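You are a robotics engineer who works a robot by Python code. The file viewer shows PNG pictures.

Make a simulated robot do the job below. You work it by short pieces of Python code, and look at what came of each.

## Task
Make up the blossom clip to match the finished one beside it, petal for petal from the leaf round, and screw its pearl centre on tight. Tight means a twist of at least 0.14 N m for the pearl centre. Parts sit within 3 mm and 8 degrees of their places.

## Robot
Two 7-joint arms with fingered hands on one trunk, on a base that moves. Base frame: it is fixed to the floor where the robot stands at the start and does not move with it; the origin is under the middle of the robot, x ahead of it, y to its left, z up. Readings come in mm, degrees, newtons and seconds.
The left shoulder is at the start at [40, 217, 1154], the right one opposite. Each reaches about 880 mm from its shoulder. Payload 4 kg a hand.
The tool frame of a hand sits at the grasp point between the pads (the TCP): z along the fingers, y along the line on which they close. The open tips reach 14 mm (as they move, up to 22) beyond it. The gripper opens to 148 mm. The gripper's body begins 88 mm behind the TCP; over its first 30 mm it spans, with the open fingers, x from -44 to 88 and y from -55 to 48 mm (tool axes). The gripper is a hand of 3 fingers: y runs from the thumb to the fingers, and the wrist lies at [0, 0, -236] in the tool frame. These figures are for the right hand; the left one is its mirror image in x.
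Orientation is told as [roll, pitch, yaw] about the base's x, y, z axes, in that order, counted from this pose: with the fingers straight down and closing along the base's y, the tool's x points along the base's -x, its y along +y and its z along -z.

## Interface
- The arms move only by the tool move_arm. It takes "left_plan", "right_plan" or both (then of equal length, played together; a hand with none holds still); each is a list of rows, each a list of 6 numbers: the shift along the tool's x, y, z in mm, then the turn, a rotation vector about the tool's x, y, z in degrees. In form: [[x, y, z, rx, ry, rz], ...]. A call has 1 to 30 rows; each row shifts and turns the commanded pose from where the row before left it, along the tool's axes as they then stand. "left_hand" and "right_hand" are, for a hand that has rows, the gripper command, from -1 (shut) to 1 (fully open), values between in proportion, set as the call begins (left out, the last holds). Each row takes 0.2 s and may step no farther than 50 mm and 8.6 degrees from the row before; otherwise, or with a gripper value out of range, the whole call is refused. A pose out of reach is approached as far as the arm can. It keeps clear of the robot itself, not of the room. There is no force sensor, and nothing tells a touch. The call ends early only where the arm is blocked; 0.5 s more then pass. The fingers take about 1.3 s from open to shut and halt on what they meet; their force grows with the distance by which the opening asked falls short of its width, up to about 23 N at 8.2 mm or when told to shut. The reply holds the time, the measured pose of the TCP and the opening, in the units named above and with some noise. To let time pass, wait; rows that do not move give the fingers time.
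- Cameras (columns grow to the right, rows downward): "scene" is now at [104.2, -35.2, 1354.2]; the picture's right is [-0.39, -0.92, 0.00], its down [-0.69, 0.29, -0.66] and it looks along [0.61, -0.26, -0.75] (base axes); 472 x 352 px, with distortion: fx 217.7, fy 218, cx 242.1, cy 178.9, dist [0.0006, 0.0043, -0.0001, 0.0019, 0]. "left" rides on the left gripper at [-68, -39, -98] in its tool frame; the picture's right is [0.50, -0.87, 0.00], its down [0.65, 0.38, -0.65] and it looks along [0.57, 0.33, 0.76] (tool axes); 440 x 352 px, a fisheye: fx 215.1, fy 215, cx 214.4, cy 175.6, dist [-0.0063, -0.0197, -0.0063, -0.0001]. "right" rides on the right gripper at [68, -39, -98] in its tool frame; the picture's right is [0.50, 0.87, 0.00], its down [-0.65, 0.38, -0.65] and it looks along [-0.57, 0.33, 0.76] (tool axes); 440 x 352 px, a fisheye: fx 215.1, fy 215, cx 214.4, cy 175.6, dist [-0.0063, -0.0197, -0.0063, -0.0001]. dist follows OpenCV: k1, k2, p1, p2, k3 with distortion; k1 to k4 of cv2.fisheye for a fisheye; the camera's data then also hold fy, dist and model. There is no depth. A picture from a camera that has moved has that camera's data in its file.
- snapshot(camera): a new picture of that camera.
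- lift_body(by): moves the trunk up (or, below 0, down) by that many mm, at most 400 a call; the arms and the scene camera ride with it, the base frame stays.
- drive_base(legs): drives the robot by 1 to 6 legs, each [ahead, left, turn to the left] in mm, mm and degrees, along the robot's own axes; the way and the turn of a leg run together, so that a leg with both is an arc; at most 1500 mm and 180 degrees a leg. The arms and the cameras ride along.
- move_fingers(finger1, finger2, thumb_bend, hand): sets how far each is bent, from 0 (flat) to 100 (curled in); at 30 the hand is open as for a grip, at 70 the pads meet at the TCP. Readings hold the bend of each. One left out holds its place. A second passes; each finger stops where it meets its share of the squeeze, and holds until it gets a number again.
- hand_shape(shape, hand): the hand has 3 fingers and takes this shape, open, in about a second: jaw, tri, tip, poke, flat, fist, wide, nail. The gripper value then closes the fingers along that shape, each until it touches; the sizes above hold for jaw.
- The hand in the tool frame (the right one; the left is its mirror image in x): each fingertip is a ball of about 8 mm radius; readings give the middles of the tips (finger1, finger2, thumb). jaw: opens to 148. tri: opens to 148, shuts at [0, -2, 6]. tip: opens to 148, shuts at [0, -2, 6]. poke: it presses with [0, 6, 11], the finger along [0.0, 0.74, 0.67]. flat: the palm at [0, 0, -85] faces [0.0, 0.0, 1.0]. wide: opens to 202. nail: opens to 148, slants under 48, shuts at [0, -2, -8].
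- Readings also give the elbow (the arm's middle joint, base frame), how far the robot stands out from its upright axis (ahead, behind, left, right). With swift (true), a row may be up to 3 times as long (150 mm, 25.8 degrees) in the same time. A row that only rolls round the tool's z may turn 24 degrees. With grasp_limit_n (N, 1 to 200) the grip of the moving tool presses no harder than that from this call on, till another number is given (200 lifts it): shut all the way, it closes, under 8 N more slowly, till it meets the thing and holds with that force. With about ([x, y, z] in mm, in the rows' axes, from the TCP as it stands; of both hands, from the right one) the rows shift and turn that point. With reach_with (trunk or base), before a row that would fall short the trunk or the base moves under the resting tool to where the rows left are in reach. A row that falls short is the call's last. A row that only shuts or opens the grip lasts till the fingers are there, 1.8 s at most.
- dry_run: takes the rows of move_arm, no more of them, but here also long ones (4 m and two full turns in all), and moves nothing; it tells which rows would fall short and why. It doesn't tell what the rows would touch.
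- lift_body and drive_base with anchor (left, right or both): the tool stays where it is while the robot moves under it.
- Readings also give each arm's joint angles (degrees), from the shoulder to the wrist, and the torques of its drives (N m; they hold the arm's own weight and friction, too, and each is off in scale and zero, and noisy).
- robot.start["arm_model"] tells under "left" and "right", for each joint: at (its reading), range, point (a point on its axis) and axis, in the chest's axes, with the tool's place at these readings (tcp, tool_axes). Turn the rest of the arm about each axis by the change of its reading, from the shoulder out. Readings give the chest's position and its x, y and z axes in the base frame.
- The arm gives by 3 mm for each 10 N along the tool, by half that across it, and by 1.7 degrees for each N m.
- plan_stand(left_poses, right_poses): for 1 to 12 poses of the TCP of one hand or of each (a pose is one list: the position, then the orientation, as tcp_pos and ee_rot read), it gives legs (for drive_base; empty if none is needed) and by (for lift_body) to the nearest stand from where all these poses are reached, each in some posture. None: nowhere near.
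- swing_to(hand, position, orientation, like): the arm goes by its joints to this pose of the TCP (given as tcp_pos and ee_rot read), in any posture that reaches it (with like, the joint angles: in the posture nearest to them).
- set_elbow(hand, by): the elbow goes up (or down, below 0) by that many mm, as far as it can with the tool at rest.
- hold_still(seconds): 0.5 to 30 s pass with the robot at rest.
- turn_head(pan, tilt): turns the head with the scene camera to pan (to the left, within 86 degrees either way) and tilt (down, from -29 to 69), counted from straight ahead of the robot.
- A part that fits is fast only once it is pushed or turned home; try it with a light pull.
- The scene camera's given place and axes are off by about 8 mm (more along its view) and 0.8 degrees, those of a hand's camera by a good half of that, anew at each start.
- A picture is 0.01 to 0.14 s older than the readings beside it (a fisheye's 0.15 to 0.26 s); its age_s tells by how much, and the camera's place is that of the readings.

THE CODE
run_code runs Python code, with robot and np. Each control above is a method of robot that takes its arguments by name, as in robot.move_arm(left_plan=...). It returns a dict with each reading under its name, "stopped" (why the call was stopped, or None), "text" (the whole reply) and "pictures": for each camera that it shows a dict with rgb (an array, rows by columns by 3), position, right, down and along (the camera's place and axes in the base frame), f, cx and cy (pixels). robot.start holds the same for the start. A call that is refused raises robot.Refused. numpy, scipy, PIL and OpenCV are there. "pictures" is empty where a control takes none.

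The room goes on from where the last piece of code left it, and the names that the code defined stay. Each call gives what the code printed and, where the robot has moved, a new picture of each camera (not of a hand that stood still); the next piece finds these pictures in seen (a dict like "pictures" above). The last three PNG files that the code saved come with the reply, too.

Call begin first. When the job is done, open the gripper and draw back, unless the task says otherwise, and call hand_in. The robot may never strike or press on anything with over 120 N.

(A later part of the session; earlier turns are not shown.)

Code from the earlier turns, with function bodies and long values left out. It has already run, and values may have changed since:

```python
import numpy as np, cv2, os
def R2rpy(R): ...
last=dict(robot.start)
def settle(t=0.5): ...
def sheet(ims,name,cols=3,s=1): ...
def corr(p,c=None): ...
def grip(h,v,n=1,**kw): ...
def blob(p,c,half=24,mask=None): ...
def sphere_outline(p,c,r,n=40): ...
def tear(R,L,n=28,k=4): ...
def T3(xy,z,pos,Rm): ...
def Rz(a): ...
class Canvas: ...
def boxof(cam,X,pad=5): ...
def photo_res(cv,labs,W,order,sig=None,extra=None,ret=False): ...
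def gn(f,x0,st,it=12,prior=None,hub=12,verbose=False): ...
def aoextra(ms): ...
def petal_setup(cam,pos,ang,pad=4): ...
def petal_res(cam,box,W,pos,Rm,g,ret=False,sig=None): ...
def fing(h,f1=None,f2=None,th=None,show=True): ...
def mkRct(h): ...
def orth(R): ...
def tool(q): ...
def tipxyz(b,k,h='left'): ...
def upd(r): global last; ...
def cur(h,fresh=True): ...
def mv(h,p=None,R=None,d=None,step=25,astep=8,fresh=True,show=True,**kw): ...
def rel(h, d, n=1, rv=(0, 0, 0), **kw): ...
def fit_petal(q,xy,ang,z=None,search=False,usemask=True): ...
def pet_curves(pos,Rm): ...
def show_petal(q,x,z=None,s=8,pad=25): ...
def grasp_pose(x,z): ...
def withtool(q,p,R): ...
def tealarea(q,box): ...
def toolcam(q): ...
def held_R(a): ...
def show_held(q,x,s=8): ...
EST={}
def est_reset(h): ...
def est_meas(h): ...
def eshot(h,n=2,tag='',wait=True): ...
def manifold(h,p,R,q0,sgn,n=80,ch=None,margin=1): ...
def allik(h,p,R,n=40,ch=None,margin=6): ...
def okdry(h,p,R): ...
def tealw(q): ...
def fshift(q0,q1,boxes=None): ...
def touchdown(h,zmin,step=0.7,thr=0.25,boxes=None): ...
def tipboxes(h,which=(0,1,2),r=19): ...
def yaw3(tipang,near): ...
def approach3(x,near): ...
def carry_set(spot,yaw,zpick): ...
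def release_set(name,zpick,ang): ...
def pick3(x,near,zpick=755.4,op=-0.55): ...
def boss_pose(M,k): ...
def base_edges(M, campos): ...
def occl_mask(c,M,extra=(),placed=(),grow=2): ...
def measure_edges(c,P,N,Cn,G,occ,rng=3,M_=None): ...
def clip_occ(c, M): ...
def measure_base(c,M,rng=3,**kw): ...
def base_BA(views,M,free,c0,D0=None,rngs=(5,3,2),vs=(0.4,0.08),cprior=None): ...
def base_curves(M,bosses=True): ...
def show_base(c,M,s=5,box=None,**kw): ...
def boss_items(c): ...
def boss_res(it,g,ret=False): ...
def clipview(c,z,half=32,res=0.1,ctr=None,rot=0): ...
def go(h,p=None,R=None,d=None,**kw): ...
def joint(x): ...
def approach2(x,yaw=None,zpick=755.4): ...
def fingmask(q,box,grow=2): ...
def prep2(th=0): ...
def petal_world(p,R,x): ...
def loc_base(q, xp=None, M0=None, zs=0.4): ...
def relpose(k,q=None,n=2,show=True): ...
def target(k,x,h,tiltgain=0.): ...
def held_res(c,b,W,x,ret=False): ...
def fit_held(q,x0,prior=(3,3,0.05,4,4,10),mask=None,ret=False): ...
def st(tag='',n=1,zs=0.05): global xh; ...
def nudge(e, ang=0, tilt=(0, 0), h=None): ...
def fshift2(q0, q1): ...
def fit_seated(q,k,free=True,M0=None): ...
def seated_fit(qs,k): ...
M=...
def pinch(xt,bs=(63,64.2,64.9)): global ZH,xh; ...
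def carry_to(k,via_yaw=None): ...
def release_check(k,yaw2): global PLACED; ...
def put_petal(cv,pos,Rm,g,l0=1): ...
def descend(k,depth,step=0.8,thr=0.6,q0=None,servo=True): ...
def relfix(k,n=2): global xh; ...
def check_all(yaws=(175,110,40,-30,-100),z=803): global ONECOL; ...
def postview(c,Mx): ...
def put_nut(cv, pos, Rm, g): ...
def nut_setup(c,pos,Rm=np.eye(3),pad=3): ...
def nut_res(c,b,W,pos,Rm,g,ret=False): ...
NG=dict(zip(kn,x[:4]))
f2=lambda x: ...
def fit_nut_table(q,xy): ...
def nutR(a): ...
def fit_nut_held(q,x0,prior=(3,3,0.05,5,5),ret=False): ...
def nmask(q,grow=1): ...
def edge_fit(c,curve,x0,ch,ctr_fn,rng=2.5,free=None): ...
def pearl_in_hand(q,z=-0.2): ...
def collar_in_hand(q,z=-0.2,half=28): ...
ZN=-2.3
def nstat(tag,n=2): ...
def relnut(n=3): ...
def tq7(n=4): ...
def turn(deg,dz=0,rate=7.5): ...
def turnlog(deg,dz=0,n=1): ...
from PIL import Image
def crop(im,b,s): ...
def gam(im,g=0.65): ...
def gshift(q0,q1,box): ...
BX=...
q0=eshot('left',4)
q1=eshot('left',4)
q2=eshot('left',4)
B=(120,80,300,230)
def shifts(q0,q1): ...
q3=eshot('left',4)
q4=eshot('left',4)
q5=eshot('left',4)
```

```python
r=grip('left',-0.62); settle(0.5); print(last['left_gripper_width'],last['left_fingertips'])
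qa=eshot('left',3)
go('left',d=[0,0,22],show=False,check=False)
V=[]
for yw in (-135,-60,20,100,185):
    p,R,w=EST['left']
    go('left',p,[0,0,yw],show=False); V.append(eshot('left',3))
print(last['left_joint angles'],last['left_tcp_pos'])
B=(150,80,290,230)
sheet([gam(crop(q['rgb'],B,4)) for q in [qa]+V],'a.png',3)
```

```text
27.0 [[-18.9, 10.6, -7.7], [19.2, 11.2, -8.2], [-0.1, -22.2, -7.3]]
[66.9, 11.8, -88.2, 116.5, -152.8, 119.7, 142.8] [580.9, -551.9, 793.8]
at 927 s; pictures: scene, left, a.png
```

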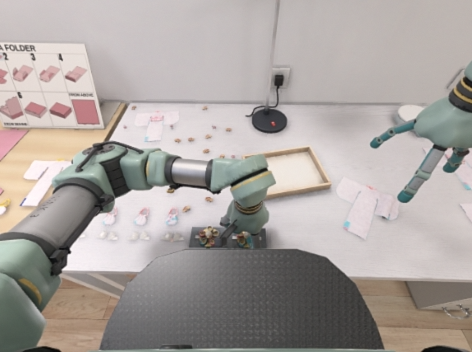

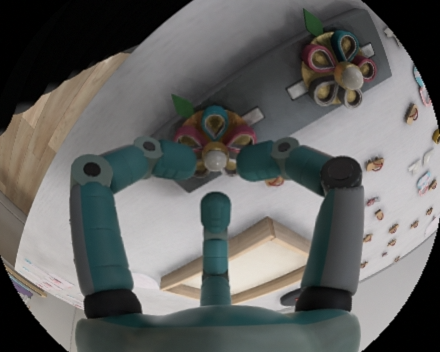

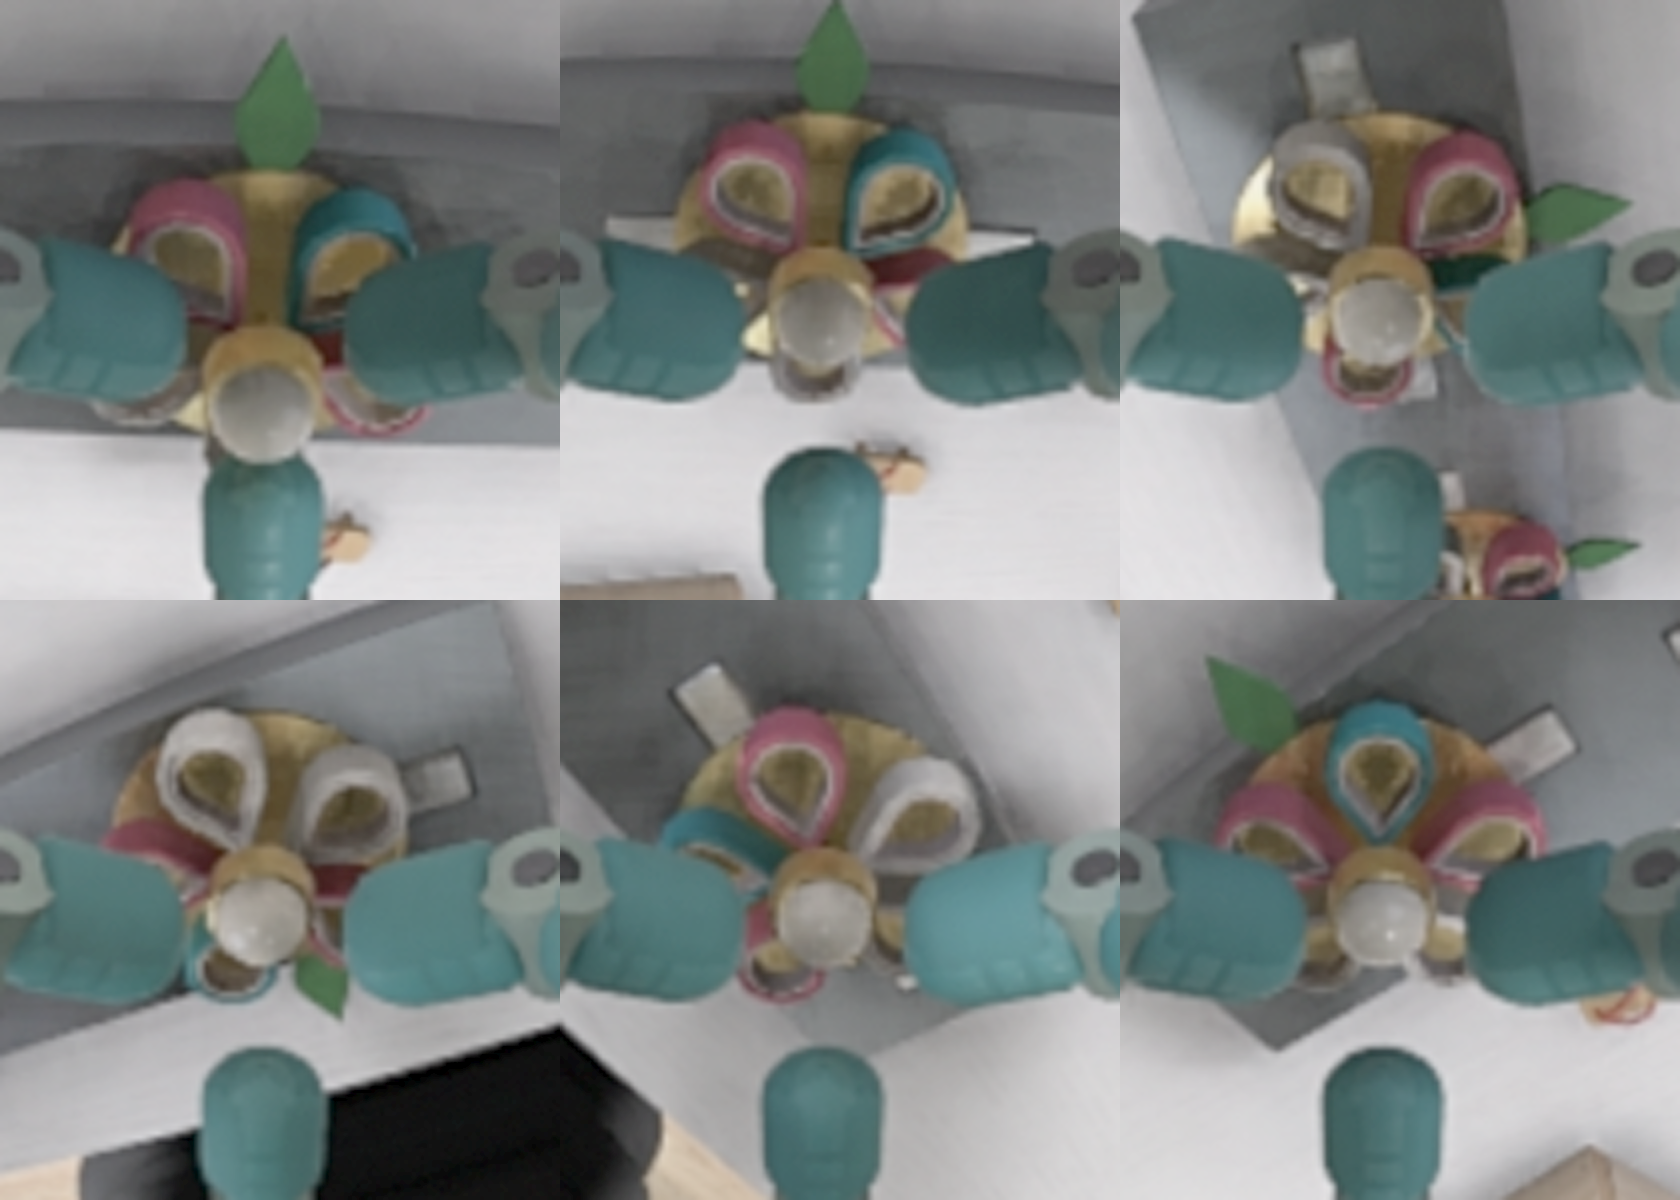

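```python
def nutfit(V,z0=13.):
    cs=[];ths=[]
    for q in V:
        d,sd,cnt,r,rp=loc_base(q); c=corr(q); c=dict(c,position=c['position']+d[:3]); cs.append(c); ths.append(d[3])
        print('d',d,cnt,'res %.2f pad %.2f'%(r,rp))
    c0=np.array([M['cx'],M['cy'],M['zd']])
    S=[nut_setup(c,c0+[0,0,z0]) for c in cs]
    x,rms,sd=gn(lambda x:np.concatenate([nut_res(c,b,W,c0+x,np.eye(3),NG) for c,(b,W) in zip(cs,S)]),[0,0,z0],[.2,.2,.3],hub=8)
    print('nut',x,rms,sd,'turn',np.mean(ths))
    return x,[nut_res(c,b,W,c0+x,np.eye(3),NG,ret=True) for c,(b,W) in zip(cs,S)]
x,ii=nutfit(V); sheet(ii,'a.png',5,7)
```

```text
d [-0.32 -0.36  0.   -1.01] [23 12 12  8] res 0.12 pad 0.33
d [-0.16 -0.62  0.02 -0.56] [21 24 12 27] res 0.13 pad 0.43
d [-0.99 -0.54  0.04 -1.13] [19 16 12 14] res 0.10 pad 0.35
d [-0.77 -0.76 -0.15 -0.45] [19 16  0 18] res 0.11 pad 0.41
d [-0.4  -0.83 -0.05 -1.04] [18 16 12 17] res 0.15 pad 0.22
nut [ 0.11 -0.14 13.58] 6.401140335681609 [0.02 0.02 0.04] turn -0.8389773647827496
at 927 s; pictures: a.png
```

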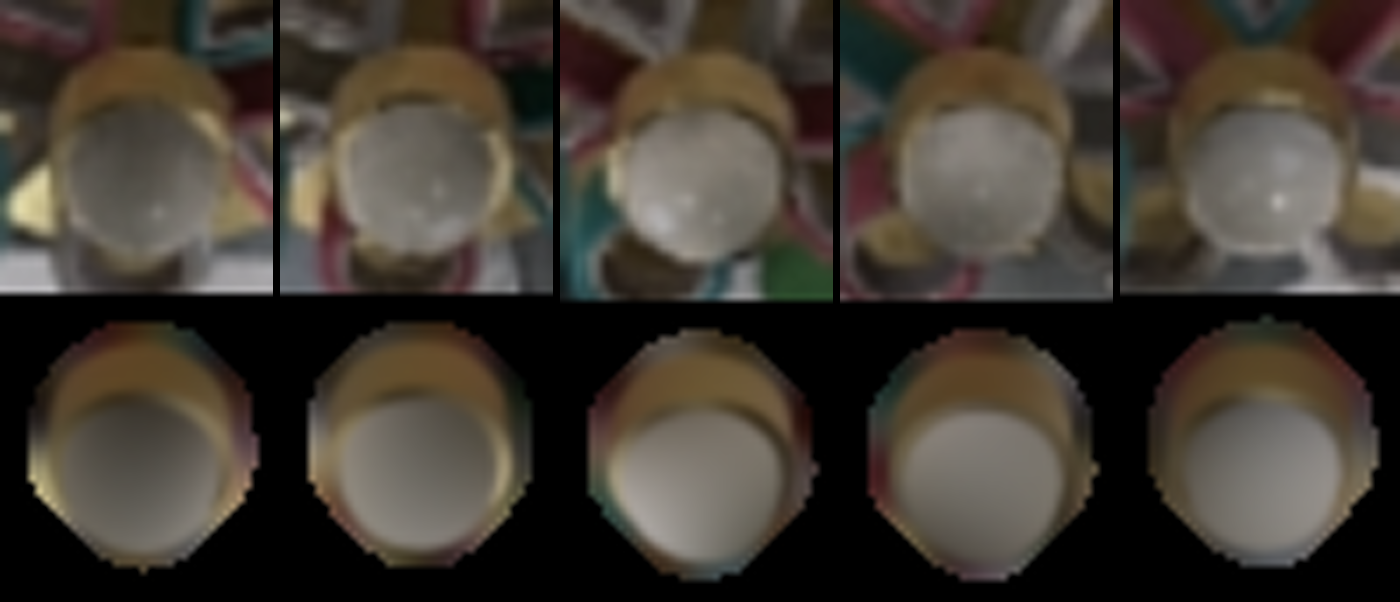

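```python
go('left',[581.1,-552.3,780],[0,0,185],show=False)
go('left',[581.1,-552.3,771.0],[0,0,185],show=False,step=3,check=False)
q=eshot('left',2); print(loc_base(q)[0], pearl_in_hand(q,ZN)[0], 'free t7',tq7(4))
grip('left',-1,grasp_limit_n=5); settle(0.5)
ims=[]
q,t=turnlog(-5,0,2); ims.append(q['rgb'])
for i in range(7):
    q,t=turnlog(-45,-0.1,2)
    ims.append(q['rgb'])
    if t<-0.29: break
B=(150,80,290,230)
sheet([gam(crop(i,B,3.4)) for i in ims],'a.png',4)
```

```text
[-0.45 -1.17 -0.62 -1.18] [1.43 0.21] free t7 -0.14
yaw -180 z 770.7 nut [1.33 0.46] along 1.38 tool-post [ 0.1  -0.51] dz -1.0 clipturn -1.46 [18 22 12 18] pad 0.46 w 14.3 t7 -0.213 j7 139.0 [-9.3 -9.1 -8.4]
yaw 135 z 770.6 nut [1.18 0.22] along 1.13 tool-post [-0.53 -0.22] dz -0.0 clipturn -1.17 [14 16  0 47] pad 0.33 w 14.3 t7 -0.187 j7 105.5 [-7.1 -8.9 -8.3]
yaw 90 z 770.8 nut [1.   0.12] along 0.92 tool-post [0.13 0.  ] dz -0.1 clipturn -0.81 [13 16 12 18] pad 0.90 w 14.4 t7 -0.177 j7 68.2 [-8.6 -8.2 -9.3]
yaw 45 z 770.5 nut [1.03 0.27] along 1.03 tool-post [-0.08  0.24] dz -0.1 clipturn 0.05 [19  4  0 18] pad 0.89 w 14.9 t7 -0.190 j7 28.8 [-8.6 -8.4 -9.3]
yaw 0 z 770.2 nut [0.51 0.16] along 0.52 tool-post [-0.41  0.32] dz -0.1 clipturn -1.33 [13 15 10  8] pad 0.31 w 14.5 t7 -0.210 j7 -10.7 [-8.6 -8.1 -9. ]
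yaw -45 z 770.7 nut [0.55 0.18] along 0.57 tool-post [0.16 0.3 ] dz -0.1 clipturn -0.89 [15 16  0 29] pad 0.71 w 14.4 t7 -0.193 j7 -50.8 [ -7.5 -10.   -9.2]
yaw -90 z 771.1 nut [0.56 0.25] along 0.61 tool-post [0.21 0.29] dz -1.1 clipturn -0.73 [18 23 10  7] pad 0.15 w 14.8 t7 -0.223 j7 -92.2 [-9.5 -9.1 -7.6]
yaw -135 z 771.0 nut [0.68 0.35] along 0.77 tool-post [0.31 0.1 ] dz -1.3 clipturn -0.55 [13  4 12 18] pad 0.32 w 14.9 t7 -0.187 j7 -135.6 [-9.5 -9.  -8.8]
at 960 s; pictures: scene, left, a.png
```

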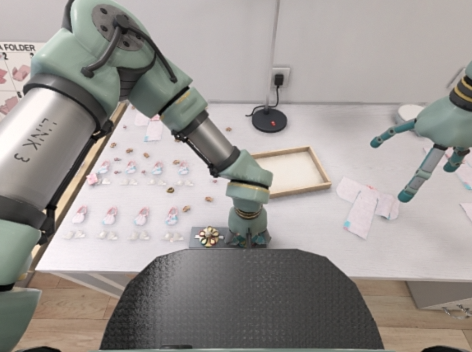

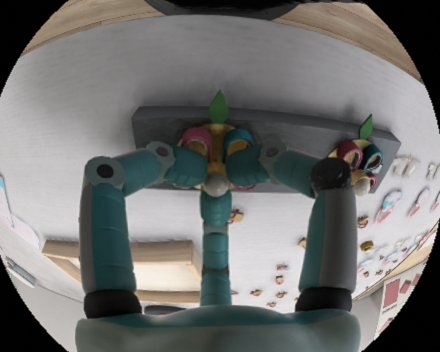

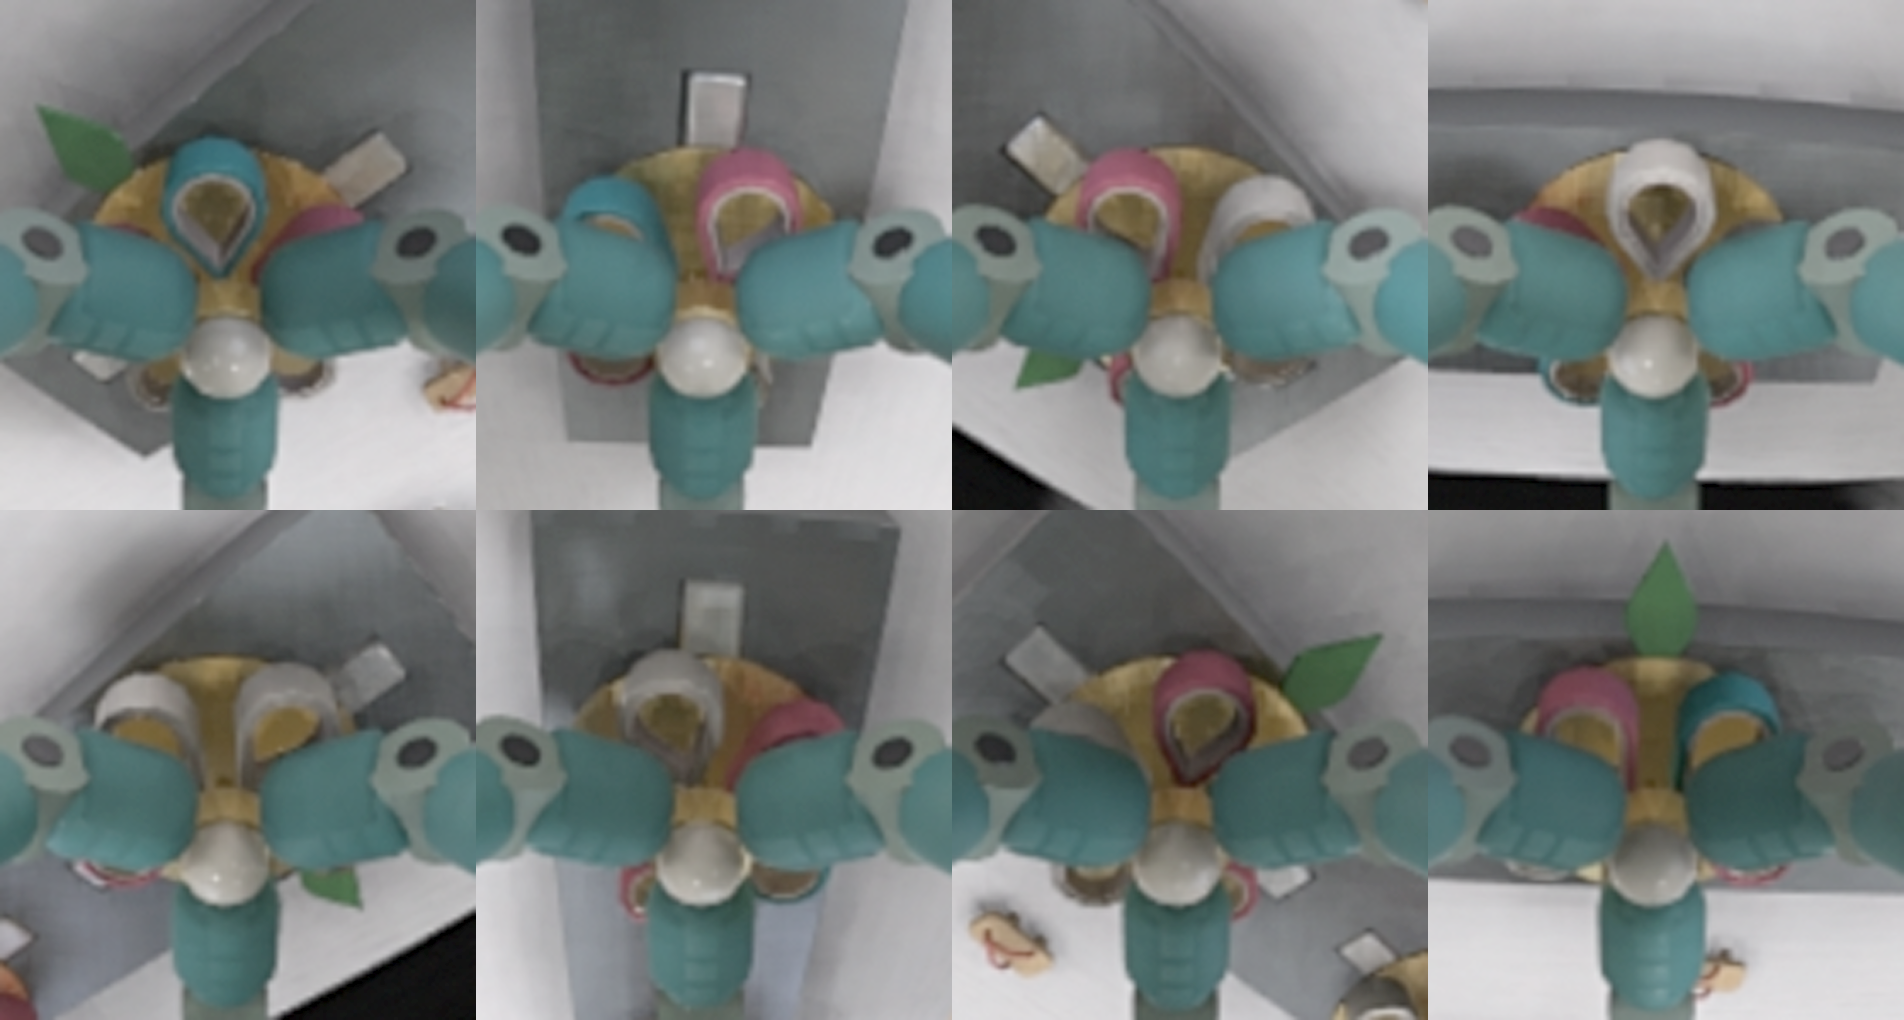

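```python
def back_and_measure(z0=13.,yaws=(-135,-60,20,100,185)):
    grip('left',-0.62); settle(0.5)
    go('left',[581.1,-552.3,794],show=False,check=False)
    V=[]
    for yw in yaws:
        go('left',[581.1,-552.3,794],[0,0,yw],show=False); V.append(eshot('left',3))
    x,ii=nutfit(V,z0)
    return V,x
V2,x=back_and_measure(13.)
sheet([gam(crop(q['rgb'],B,3.4)) for q in V2],'a.png',3)
```

```text
d [-0.1  -0.79 -0.17 -0.52] [22 12 12  8] res 0.14 pad 0.31
d [ 0.37  0.08 -0.08  0.03] [25 23 12 28] res 0.19 pad 0.34
d [-0.21 -0.19 -0.03 -0.72] [19 16 10 14] res 0.13 pad 0.13
d [ 0.07  0.4  -0.08 -0.24] [19 16  0 18] res 0.11 pad 0.09
d [-0.4   0.21 -0.06 -0.79] [18 16 12 17] res 0.14 pad 0.12
nut [ 0.05 -0.07 13.  ] 7.136058422841729 [0.03 0.03 0.04] turn -0.4490689662447047
at 976 s; pictures: scene, left, a.png
```

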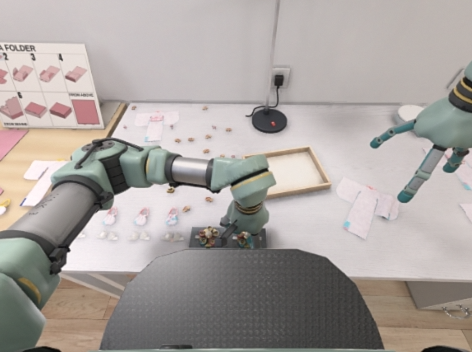

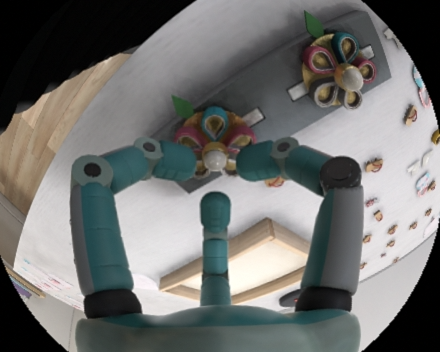

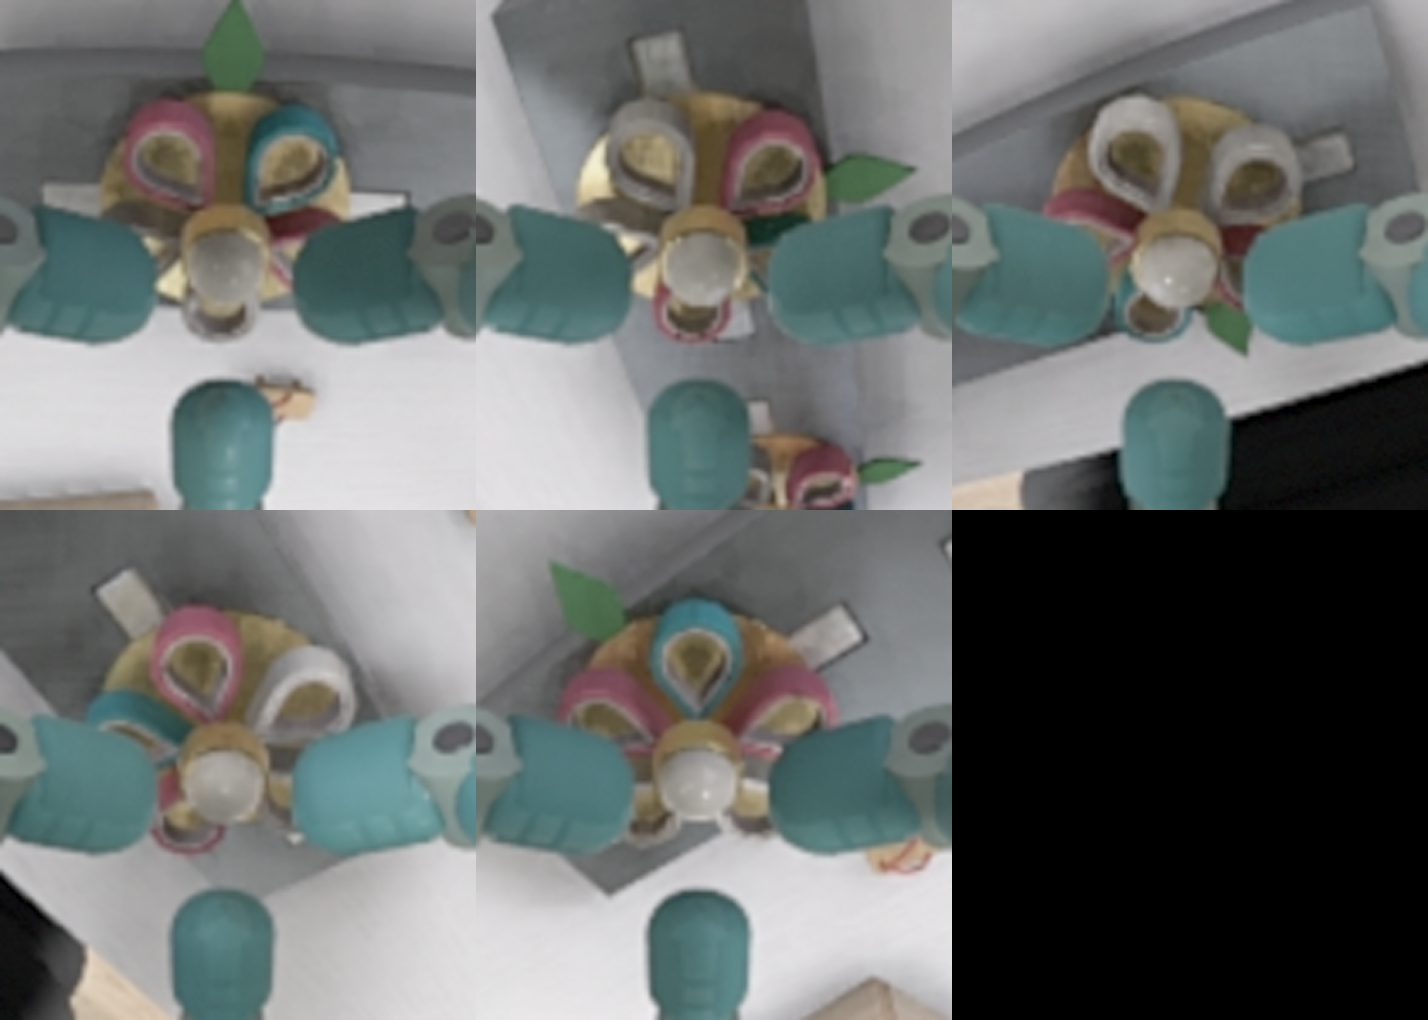

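```python
x,_=nutfit(V2,13.6)
CXY=[580.7,-552.9]
go('left',CXY+[780],[0,0,185],show=False)
go('left',CXY+[770.6],[0,0,185],show=False,step=3,check=False)
q=eshot('left',2); print(loc_base(q)[0], pearl_in_hand(q,ZN)[0], 'free t7',tq7(4))
grip('left',-1,grasp_limit_n=5); settle(0.5)
ims=[]
q,t=turnlog(-5,0,2); ims.append(q['rgb'])
for i in range(7):
    q,t=turnlog(-45,-0.07,2)
    ims.append(q['rgb'])
    if t<-0.28: break
sheet([gam(crop(i,B,3.4)) for i in ims],'a.png',4)
```

```text
d [-0.1  -0.79 -0.17 -0.52] [22 12 12  8] res 0.14 pad 0.31
d [ 0.37  0.08 -0.08  0.03] [25 23 12 28] res 0.19 pad 0.34
d [-0.21 -0.19 -0.03 -0.72] [19 16 10 14] res 0.13 pad 0.13
d [ 0.07  0.4  -0.08 -0.24] [19 16  0 18] res 0.11 pad 0.09
d [-0.4   0.21 -0.06 -0.79] [18 16 12 17] res 0.14 pad 0.12
nut [ 0.14 -0.14 13.23] 7.296608873946667 [0.03 0.03 0.04] turn -0.4490689662447047
[ 0.11 -0.36 -0.31 -0.54] [0.21 0.41] free t7 -0.17250000000000001
yaw 180 z 770.5 nut [0.76 0.61] along 0.96 tool-post [ 0.45 -0.29] dz -1.1 clipturn -1.25 [17 24 11 19] pad 0.52 w 14.9 t7 -0.137 j7 140.5 [-9.  -7.7 -9.1]
yaw 135 z 770.9 nut [0.51 0.5 ] along 0.69 tool-post [0.15 0.12] dz -0.0 clipturn -0.71 [16 16  0 47] pad 0.74 w 15.5 t7 -0.203 j7 104.1 [-9.  -9.  -9.1]
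yaw 90 z 771.2 nut [ 0.8 -0.3] along 0.54 tool-post [-0.49 -0.98] dz -3.9 clipturn -0.25 [13 16 12  8] pad 0.61 w 14.6 t7 -0.157 j7 66.3 [-8.5 -8.8 -8.9]
yaw 45 z 770.3 nut [ 0.28 -0.16] along 0.16 tool-post [-0.04  0.06] dz -0.1 clipturn -1.24 [19  5  0 17] pad 0.87 w 13.8 t7 -0.240 j7 27.6 [-9.5 -8.8 -8.9]
yaw -0 z 770.1 nut [ 0.55 -0.07] along 0.44 tool-post [-0.34  0.31] dz -1.0 clipturn -1.30 [11 16 10  9] pad 0.05 w 13.8 t7 -0.170 j7 -12.3 [-9.5 -8.8 -8.9]
yaw -45 z 770.2 nut [0.88 0.03] along 0.77 tool-post [0.43 0.03] dz -0.1 clipturn -1.02 [15 16  0 23] pad 0.57 w 13.5 t7 -0.217 j7 -52.1 [-8.7 -8.9 -8.9]
yaw -90 z 770.5 nut [ 0.64 -0.36] along 0.37 tool-post [ 0.82 -0.03] dz -0.5 clipturn -0.99 [17 23 12  7] pad 0.71 w 13.4 t7 -0.220 j7 -92.8 [-9.1 -9.5 -8.9]
yaw -135 z 770.1 nut [ 0.59 -0.49] along 0.27 tool-post [ 0.48 -0.59] dz -0.1 clipturn -1.64 [11  5 12 19] pad 0.19 w 13.5 t7 -0.203 j7 -137.3 [-9.1 -9.7 -8.9]
at 1007 s; pictures: scene, left, a.png
```

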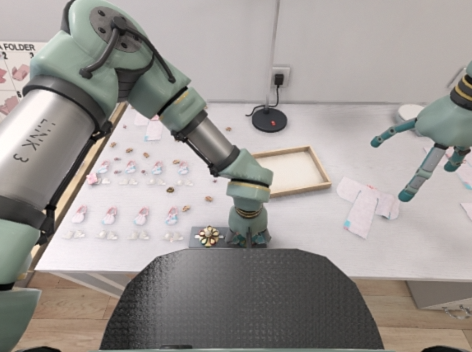

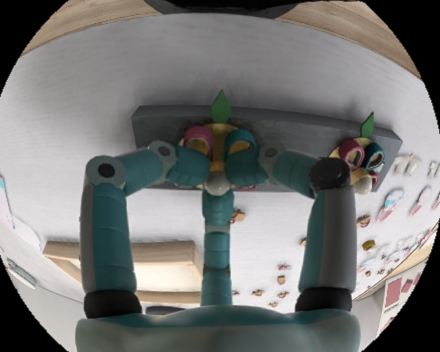

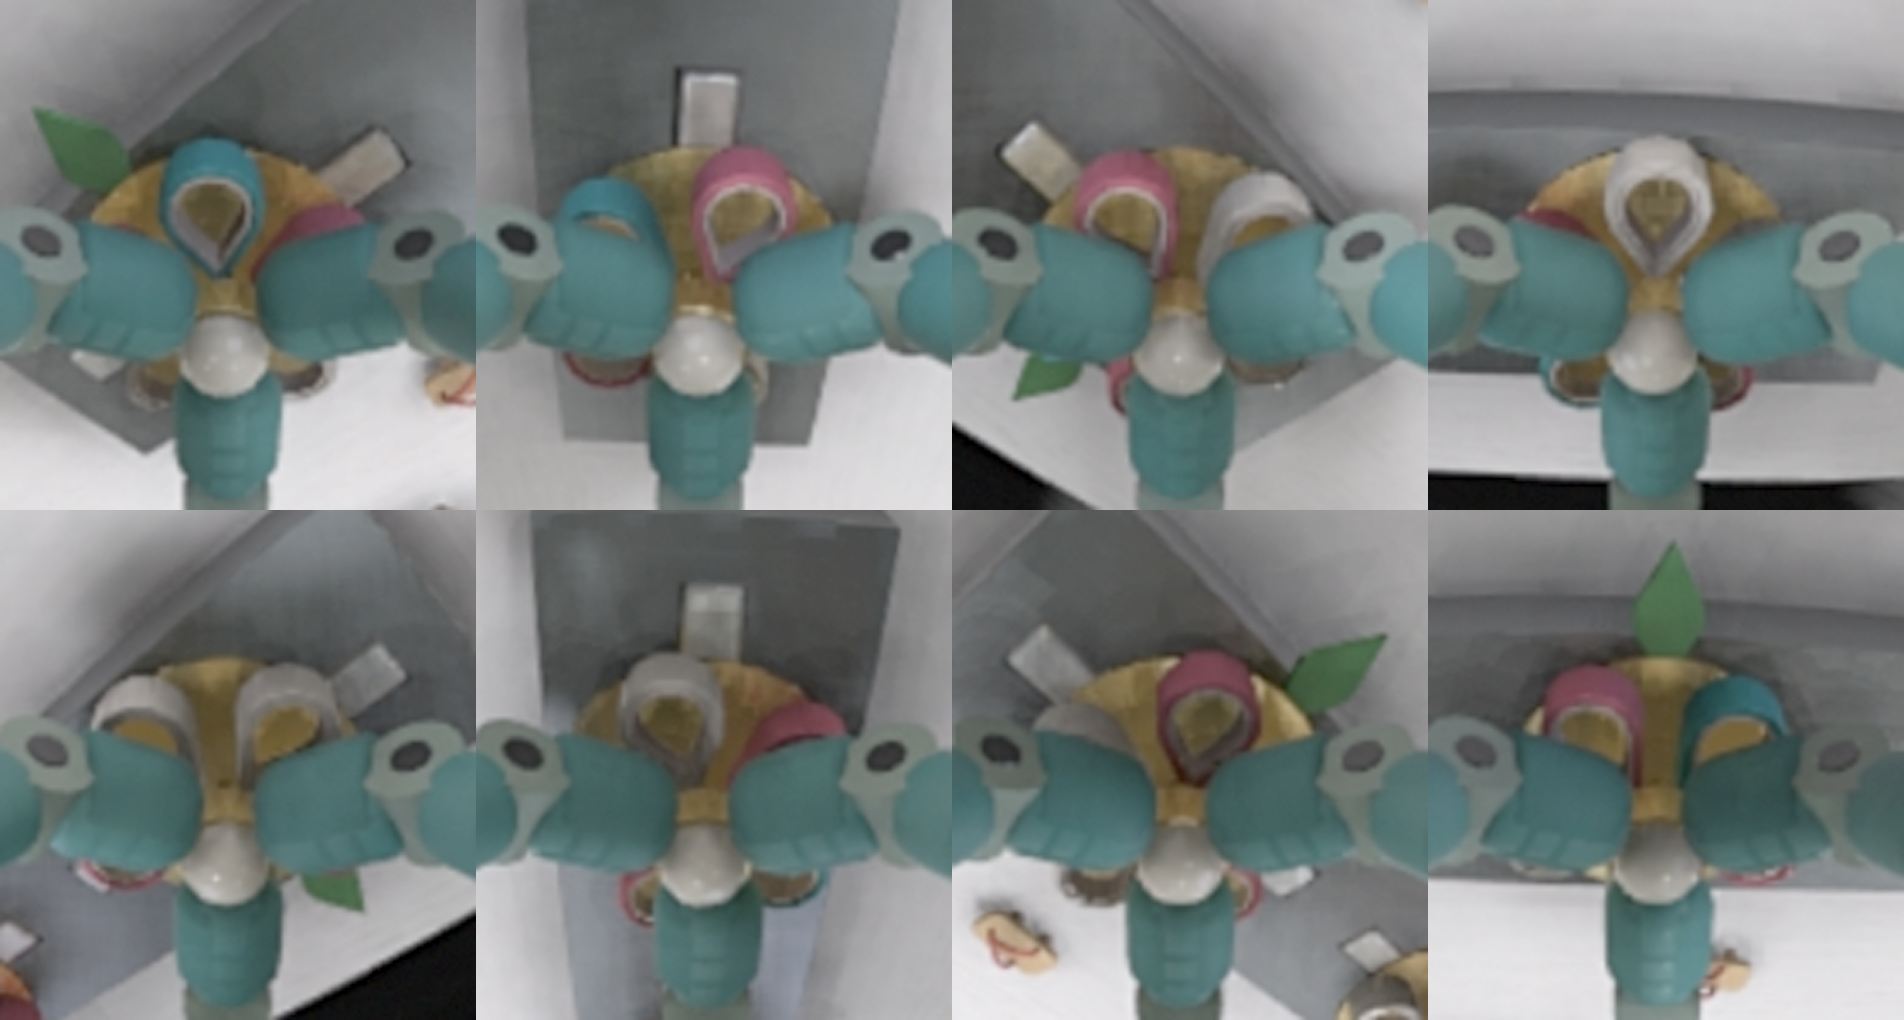

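```python
V3,x=back_and_measure(12.5)
import io,contextlib
def nutscan(V,zs=np.arange(11.4,14.3,0.2)):
    cs=[]
    for q in V:
        d=loc_base(q)[0]; c=corr(q); cs.append(dict(c,position=c['position']+d[:3]))
    c0=np.array([M['cx'],M['cy'],M['zd']]); S=[nut_setup(c,c0+[0,0,12.8]) for c in cs]; out=[]
    for z in zs:
        r=np.abs(np.concatenate([nut_res(c,b,W,c0+[0.08,-0.1,z],np.eye(3),NG) for c,(b,W) in zip(cs,S)])); out.append(np.where(r<8,r*r,16*r-64).mean())
    out=np.array(out); i=int(np.argmin(out)); s=slice(max(i-3,0),i+4); pf=np.polyfit(zs[s],out[s],2)
    return -pf[1]/2/pf[0],np.round(out,1)
for v in (V,V2,V3): print(nutscan(v))
sheet([gam(crop(q['rgb'],B,3.4)) for q in V3],'a.png',3)
```

```text
d [-1.2  -0.91  0.12 -0.9 ] [22 10 12  8] res 0.10 pad 0.21
d [-0.71 -0.24 -0.03 -0.88] [21 23 10 25] res 0.18 pad 0.69
d [-0.9  -0.59  0.38 -0.93] [19 16 12 14] res 0.13 pad 0.60
d [-0.51 -0.6  -0.06 -0.61] [20 16  0 18] res 0.10 pad 0.41
d [-0.24 -0.92  0.03 -1.01] [21 16 12 18] res 0.16 pad 0.59
nut [ 0.1  -0.16 12.33] 6.919375690263964 [0.03 0.03 0.05] turn -0.8674364523638548
(np.float64(13.537822310965817), array([37.4, 36.4, 35.3, 34.2, 33.1, 32. , 31.1, 30.2, 29.4, 28.8, 28.6, 28.6, 28.7, 29.2, 29.9]))
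(np.float64(13.05004138656755), array([38.3, 37.4, 36.4, 35.5, 34.6, 33.8, 33.1, 32.5, 32.3, 32.5, 32.8, 33.4, 34.2, 35.3, 36.4]))
(np.float64(12.320378619356388), array([34.9, 34. , 33.2, 32.7, 32.4, 32.4, 32.6, 33.1, 34. , 35. , 36. , 36.9, 37.9, 39. , 40.1]))
at 1023 s; pictures: scene, left, a.png
```

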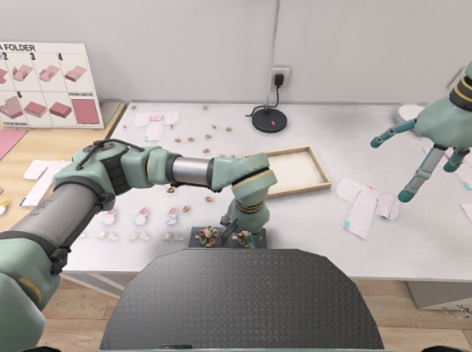

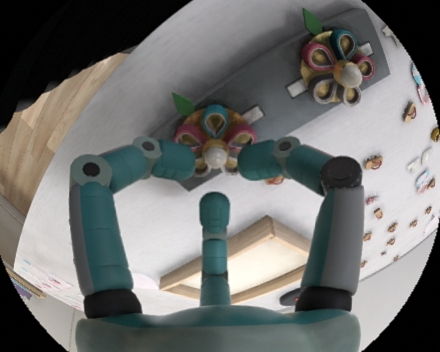

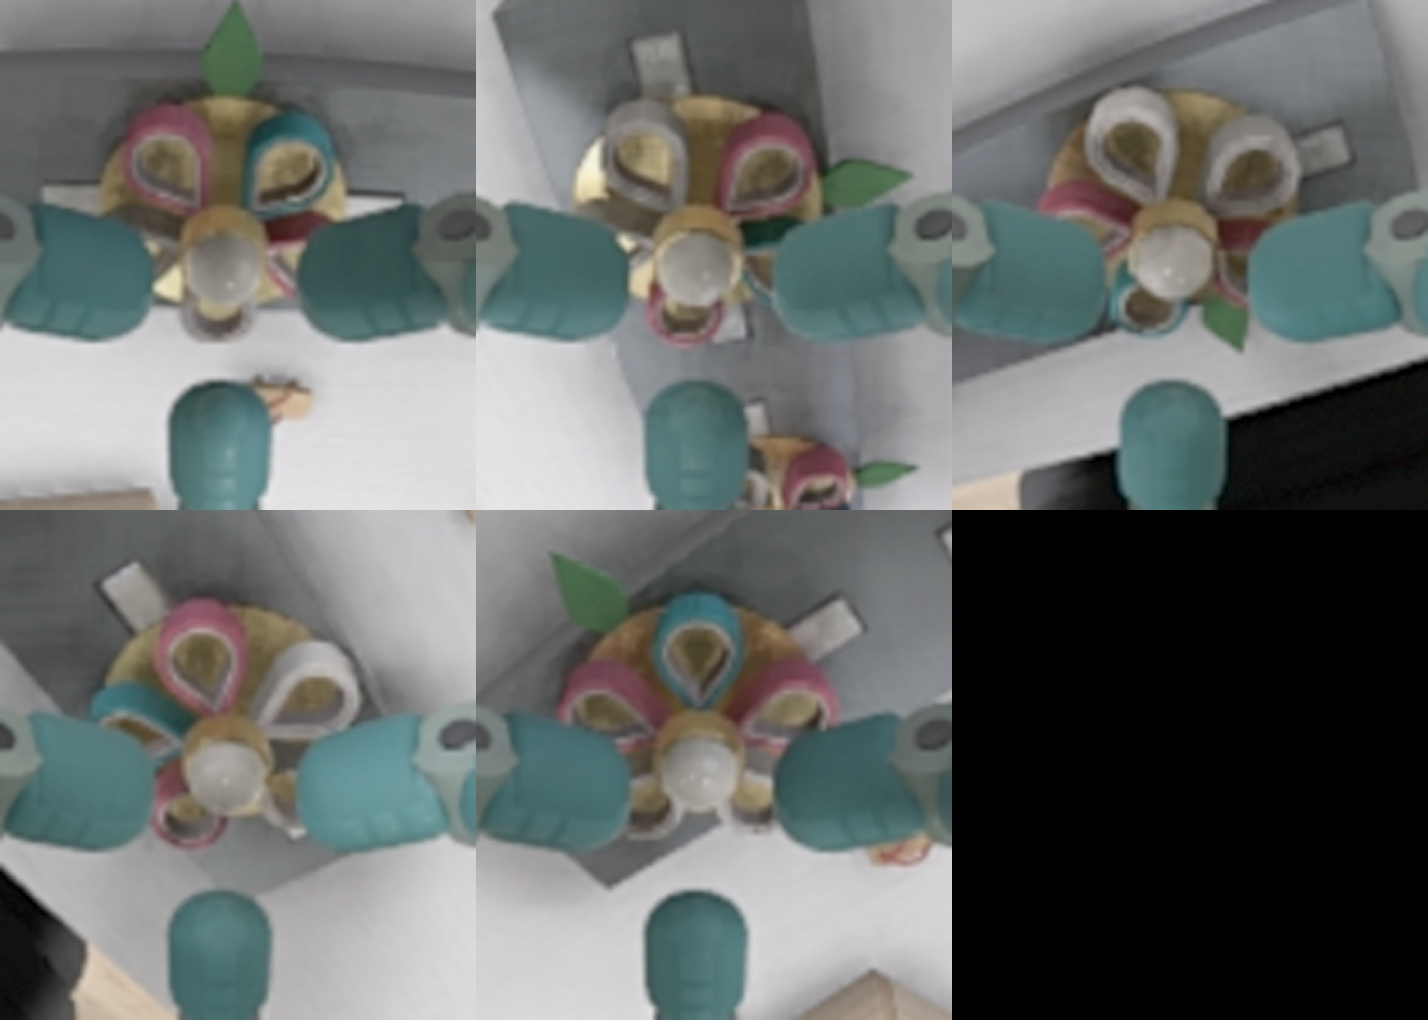

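```python
CXY=[581.2,-552.4]
go('left',CXY+[780],[0,0,190],show=False)
go('left',CXY+[769.9],[0,0,190],show=False,step=3,check=False)
turn(-3)
q=eshot('left',2); print(loc_base(q)[0], pearl_in_hand(q,ZN)[0], 'free t7',tq7(12))
grip('left',-1,grasp_limit_n=10); settle(0.5)
def tl(deg,dz=0,n=6,rate=4):
    turn(deg,dz,rate); t=tq7(n); q=eshot('left',2,wait=False); xx=pearl_in_hand(q,ZN)[0]; d,sd,cnt,r,rp=loc_base(q); p,R=tool(q)
    print('yaw %.0f z %.1f'%(R2rpy(R)[2],p[2]),'nut',xx,'tool-post',p[:2]+d[:2]-[M['cx'],M['cy']],'dz %.1f clipturn %.2f'%(d[2],d[3]),'res %.2f pad %.2f'%(r,rp),'w',last['left_gripper_width'],'t7 %.3f'%t,last['left_bend'])
    return q,t,d
ims=[]
for i in range(12):
    q,t,d=tl(-20 if i else -2,-0.02)
    ims.append(q['rgb'])
    if t<-0.26 or d[3]<-3.5: break
sheet([gam(crop(i,B,3.4)) for i in ims],'a.png',4)
```

```text
[-0.11 -0.83 -0.24 -1.04] [-0.38 -0.34] free t7 -0.1741666666666667
yaw -175 z 770.2 nut [0.36 1.05] tool-post [0.77 0.25] dz -1.4 clipturn -1.50 res 0.21 pad 0.39 w 15.2 t7 -0.207 [72.0, 72.0, 60.0]
yaw 165 z 770.1 nut [0.18 0.85] tool-post [1.12 0.03] dz -1.0 clipturn -1.47 res 0.21 pad 0.51 w 15.0 t7 -0.215 [72.0, 73.0, 60.0]
yaw 145 z 770.3 nut [-0.01  0.99] tool-post [0.42 0.06] dz -0.1 clipturn -0.89 res 0.12 pad 0.37 w 15.0 t7 -0.188 [72.0, 73.0, 60.0]
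yaw 125 z 769.9 nut [0.03 0.88] tool-post [ 0.83 -0.09] dz 0.0 clipturn -1.06 res 0.16 pad 0.40 w 15.0 t7 -0.208 [72.0, 72.0, 60.0]
yaw 105 z 769.7 nut [0.15 0.84] tool-post [ 0.73 -0.52] dz -0.2 clipturn -0.84 res 0.13 pad 0.59 w 14.9 t7 -0.192 [72.0, 72.0, 60.0]
yaw 85 z 769.7 nut [-0.07  0.74] tool-post [ 0.7  -0.79] dz -0.1 clipturn -0.92 res 0.16 pad 0.84 w 14.8 t7 -0.167 [72.0, 72.0, 60.0]
yaw 65 z 769.5 nut [-0.2   0.81] tool-post [ 0.31 -1.25] dz -0.3 clipturn -0.67 res 0.17 pad 0.70 w 14.2 t7 -0.272 [72.0, 72.0, 60.0]
at 1067 s; pictures: scene, left, a.png
```

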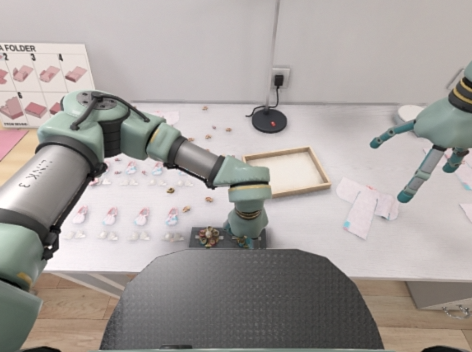

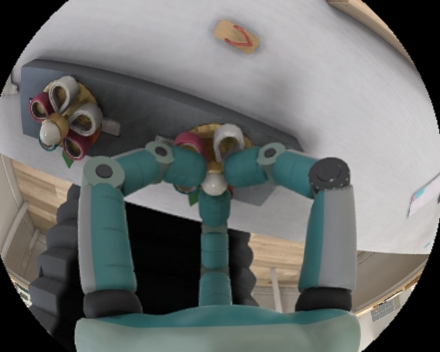

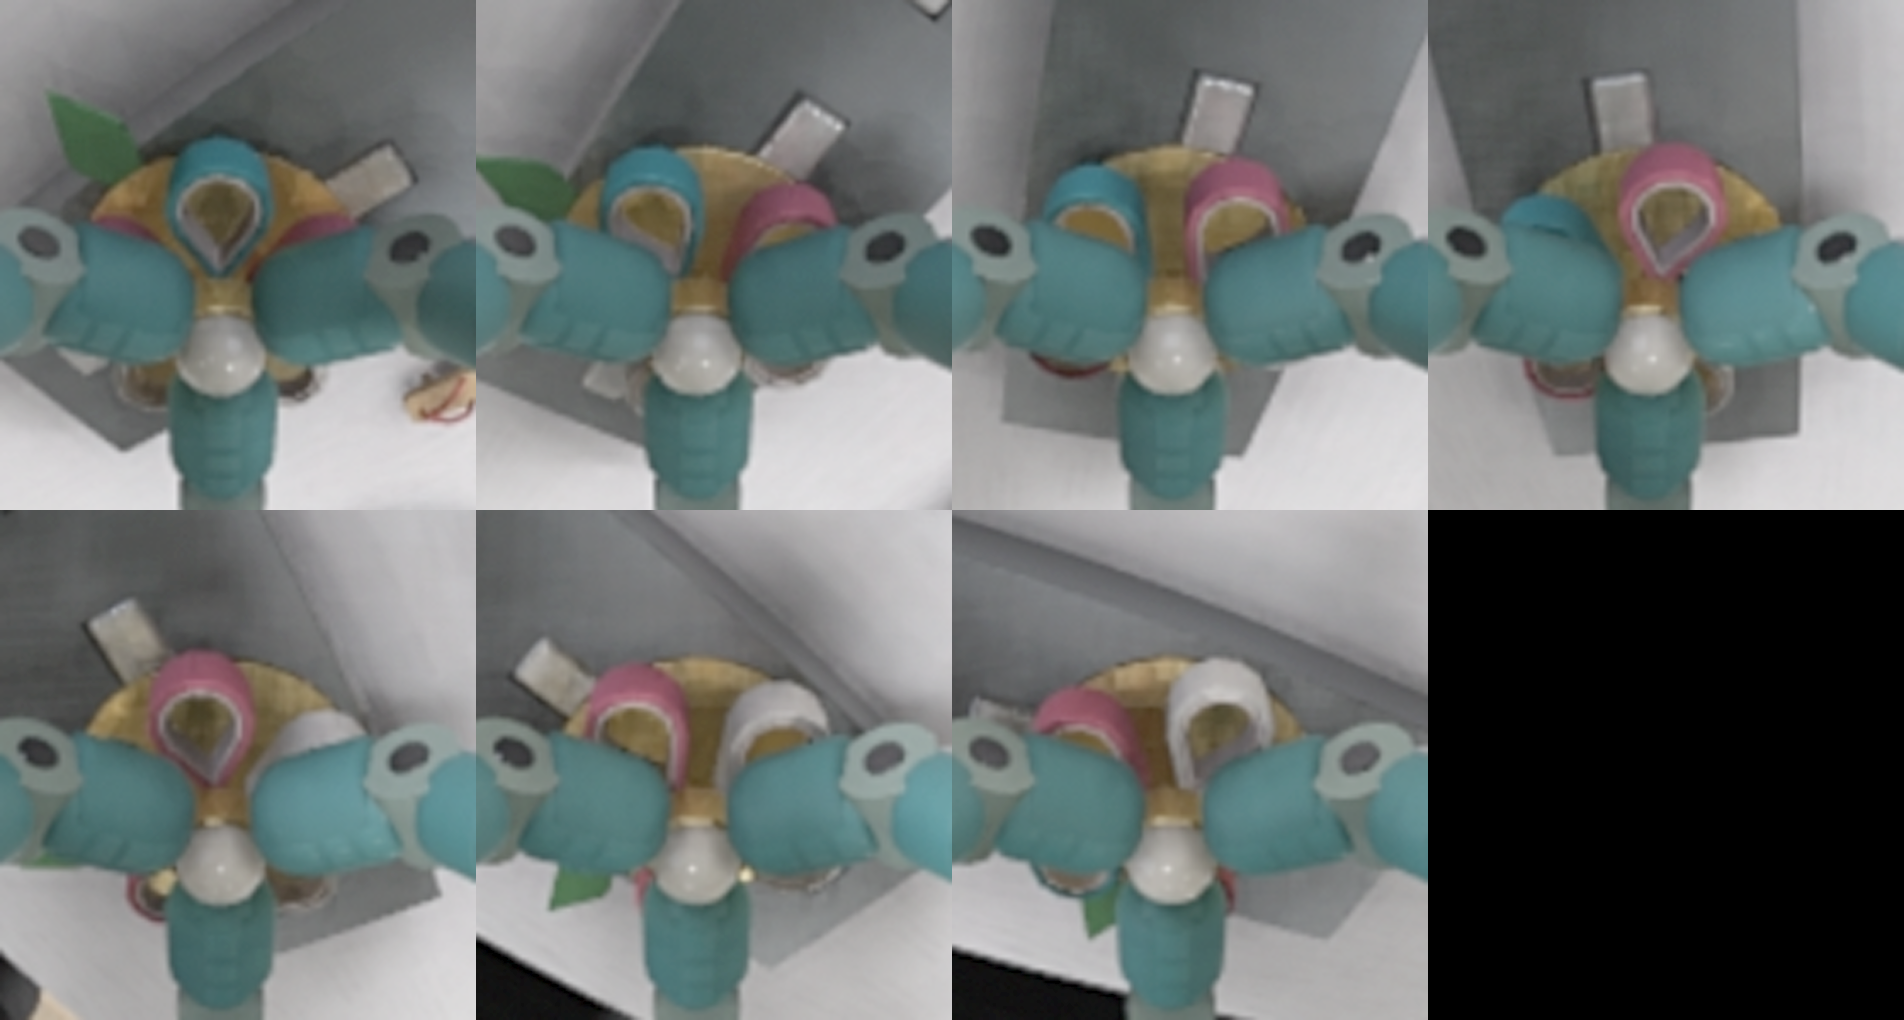

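```python
print('now',tq7(16))
ims=[]
for i in range(5):
    q,t,d=tl(-5,0,n=14,rate=2.5)
    ims.append(q['rgb'])
    if t<-0.39 or d[3]<-3.5: break
sheet([gam(crop(i,B,3.4)) for i in ims],'a.png',4)
```

```text
now -0.24750000000000003
yaw 60 z 769.5 nut [-0.26  0.63] tool-post [ 0.2  -0.94] dz -0.0 clipturn 0.43 res 0.16 pad 0.97 w 14.3 t7 -0.239 [72.0, 72.0, 60.0]
yaw 55 z 769.6 nut [-0.21  0.84] tool-post [ 0.14 -0.89] dz 0.0 clipturn -3.98 res 0.07 pad 0.98 w 14.8 t7 -0.236 [72.0, 72.0, 60.0]
at 1094 s; pictures: scene, left, a.png
```

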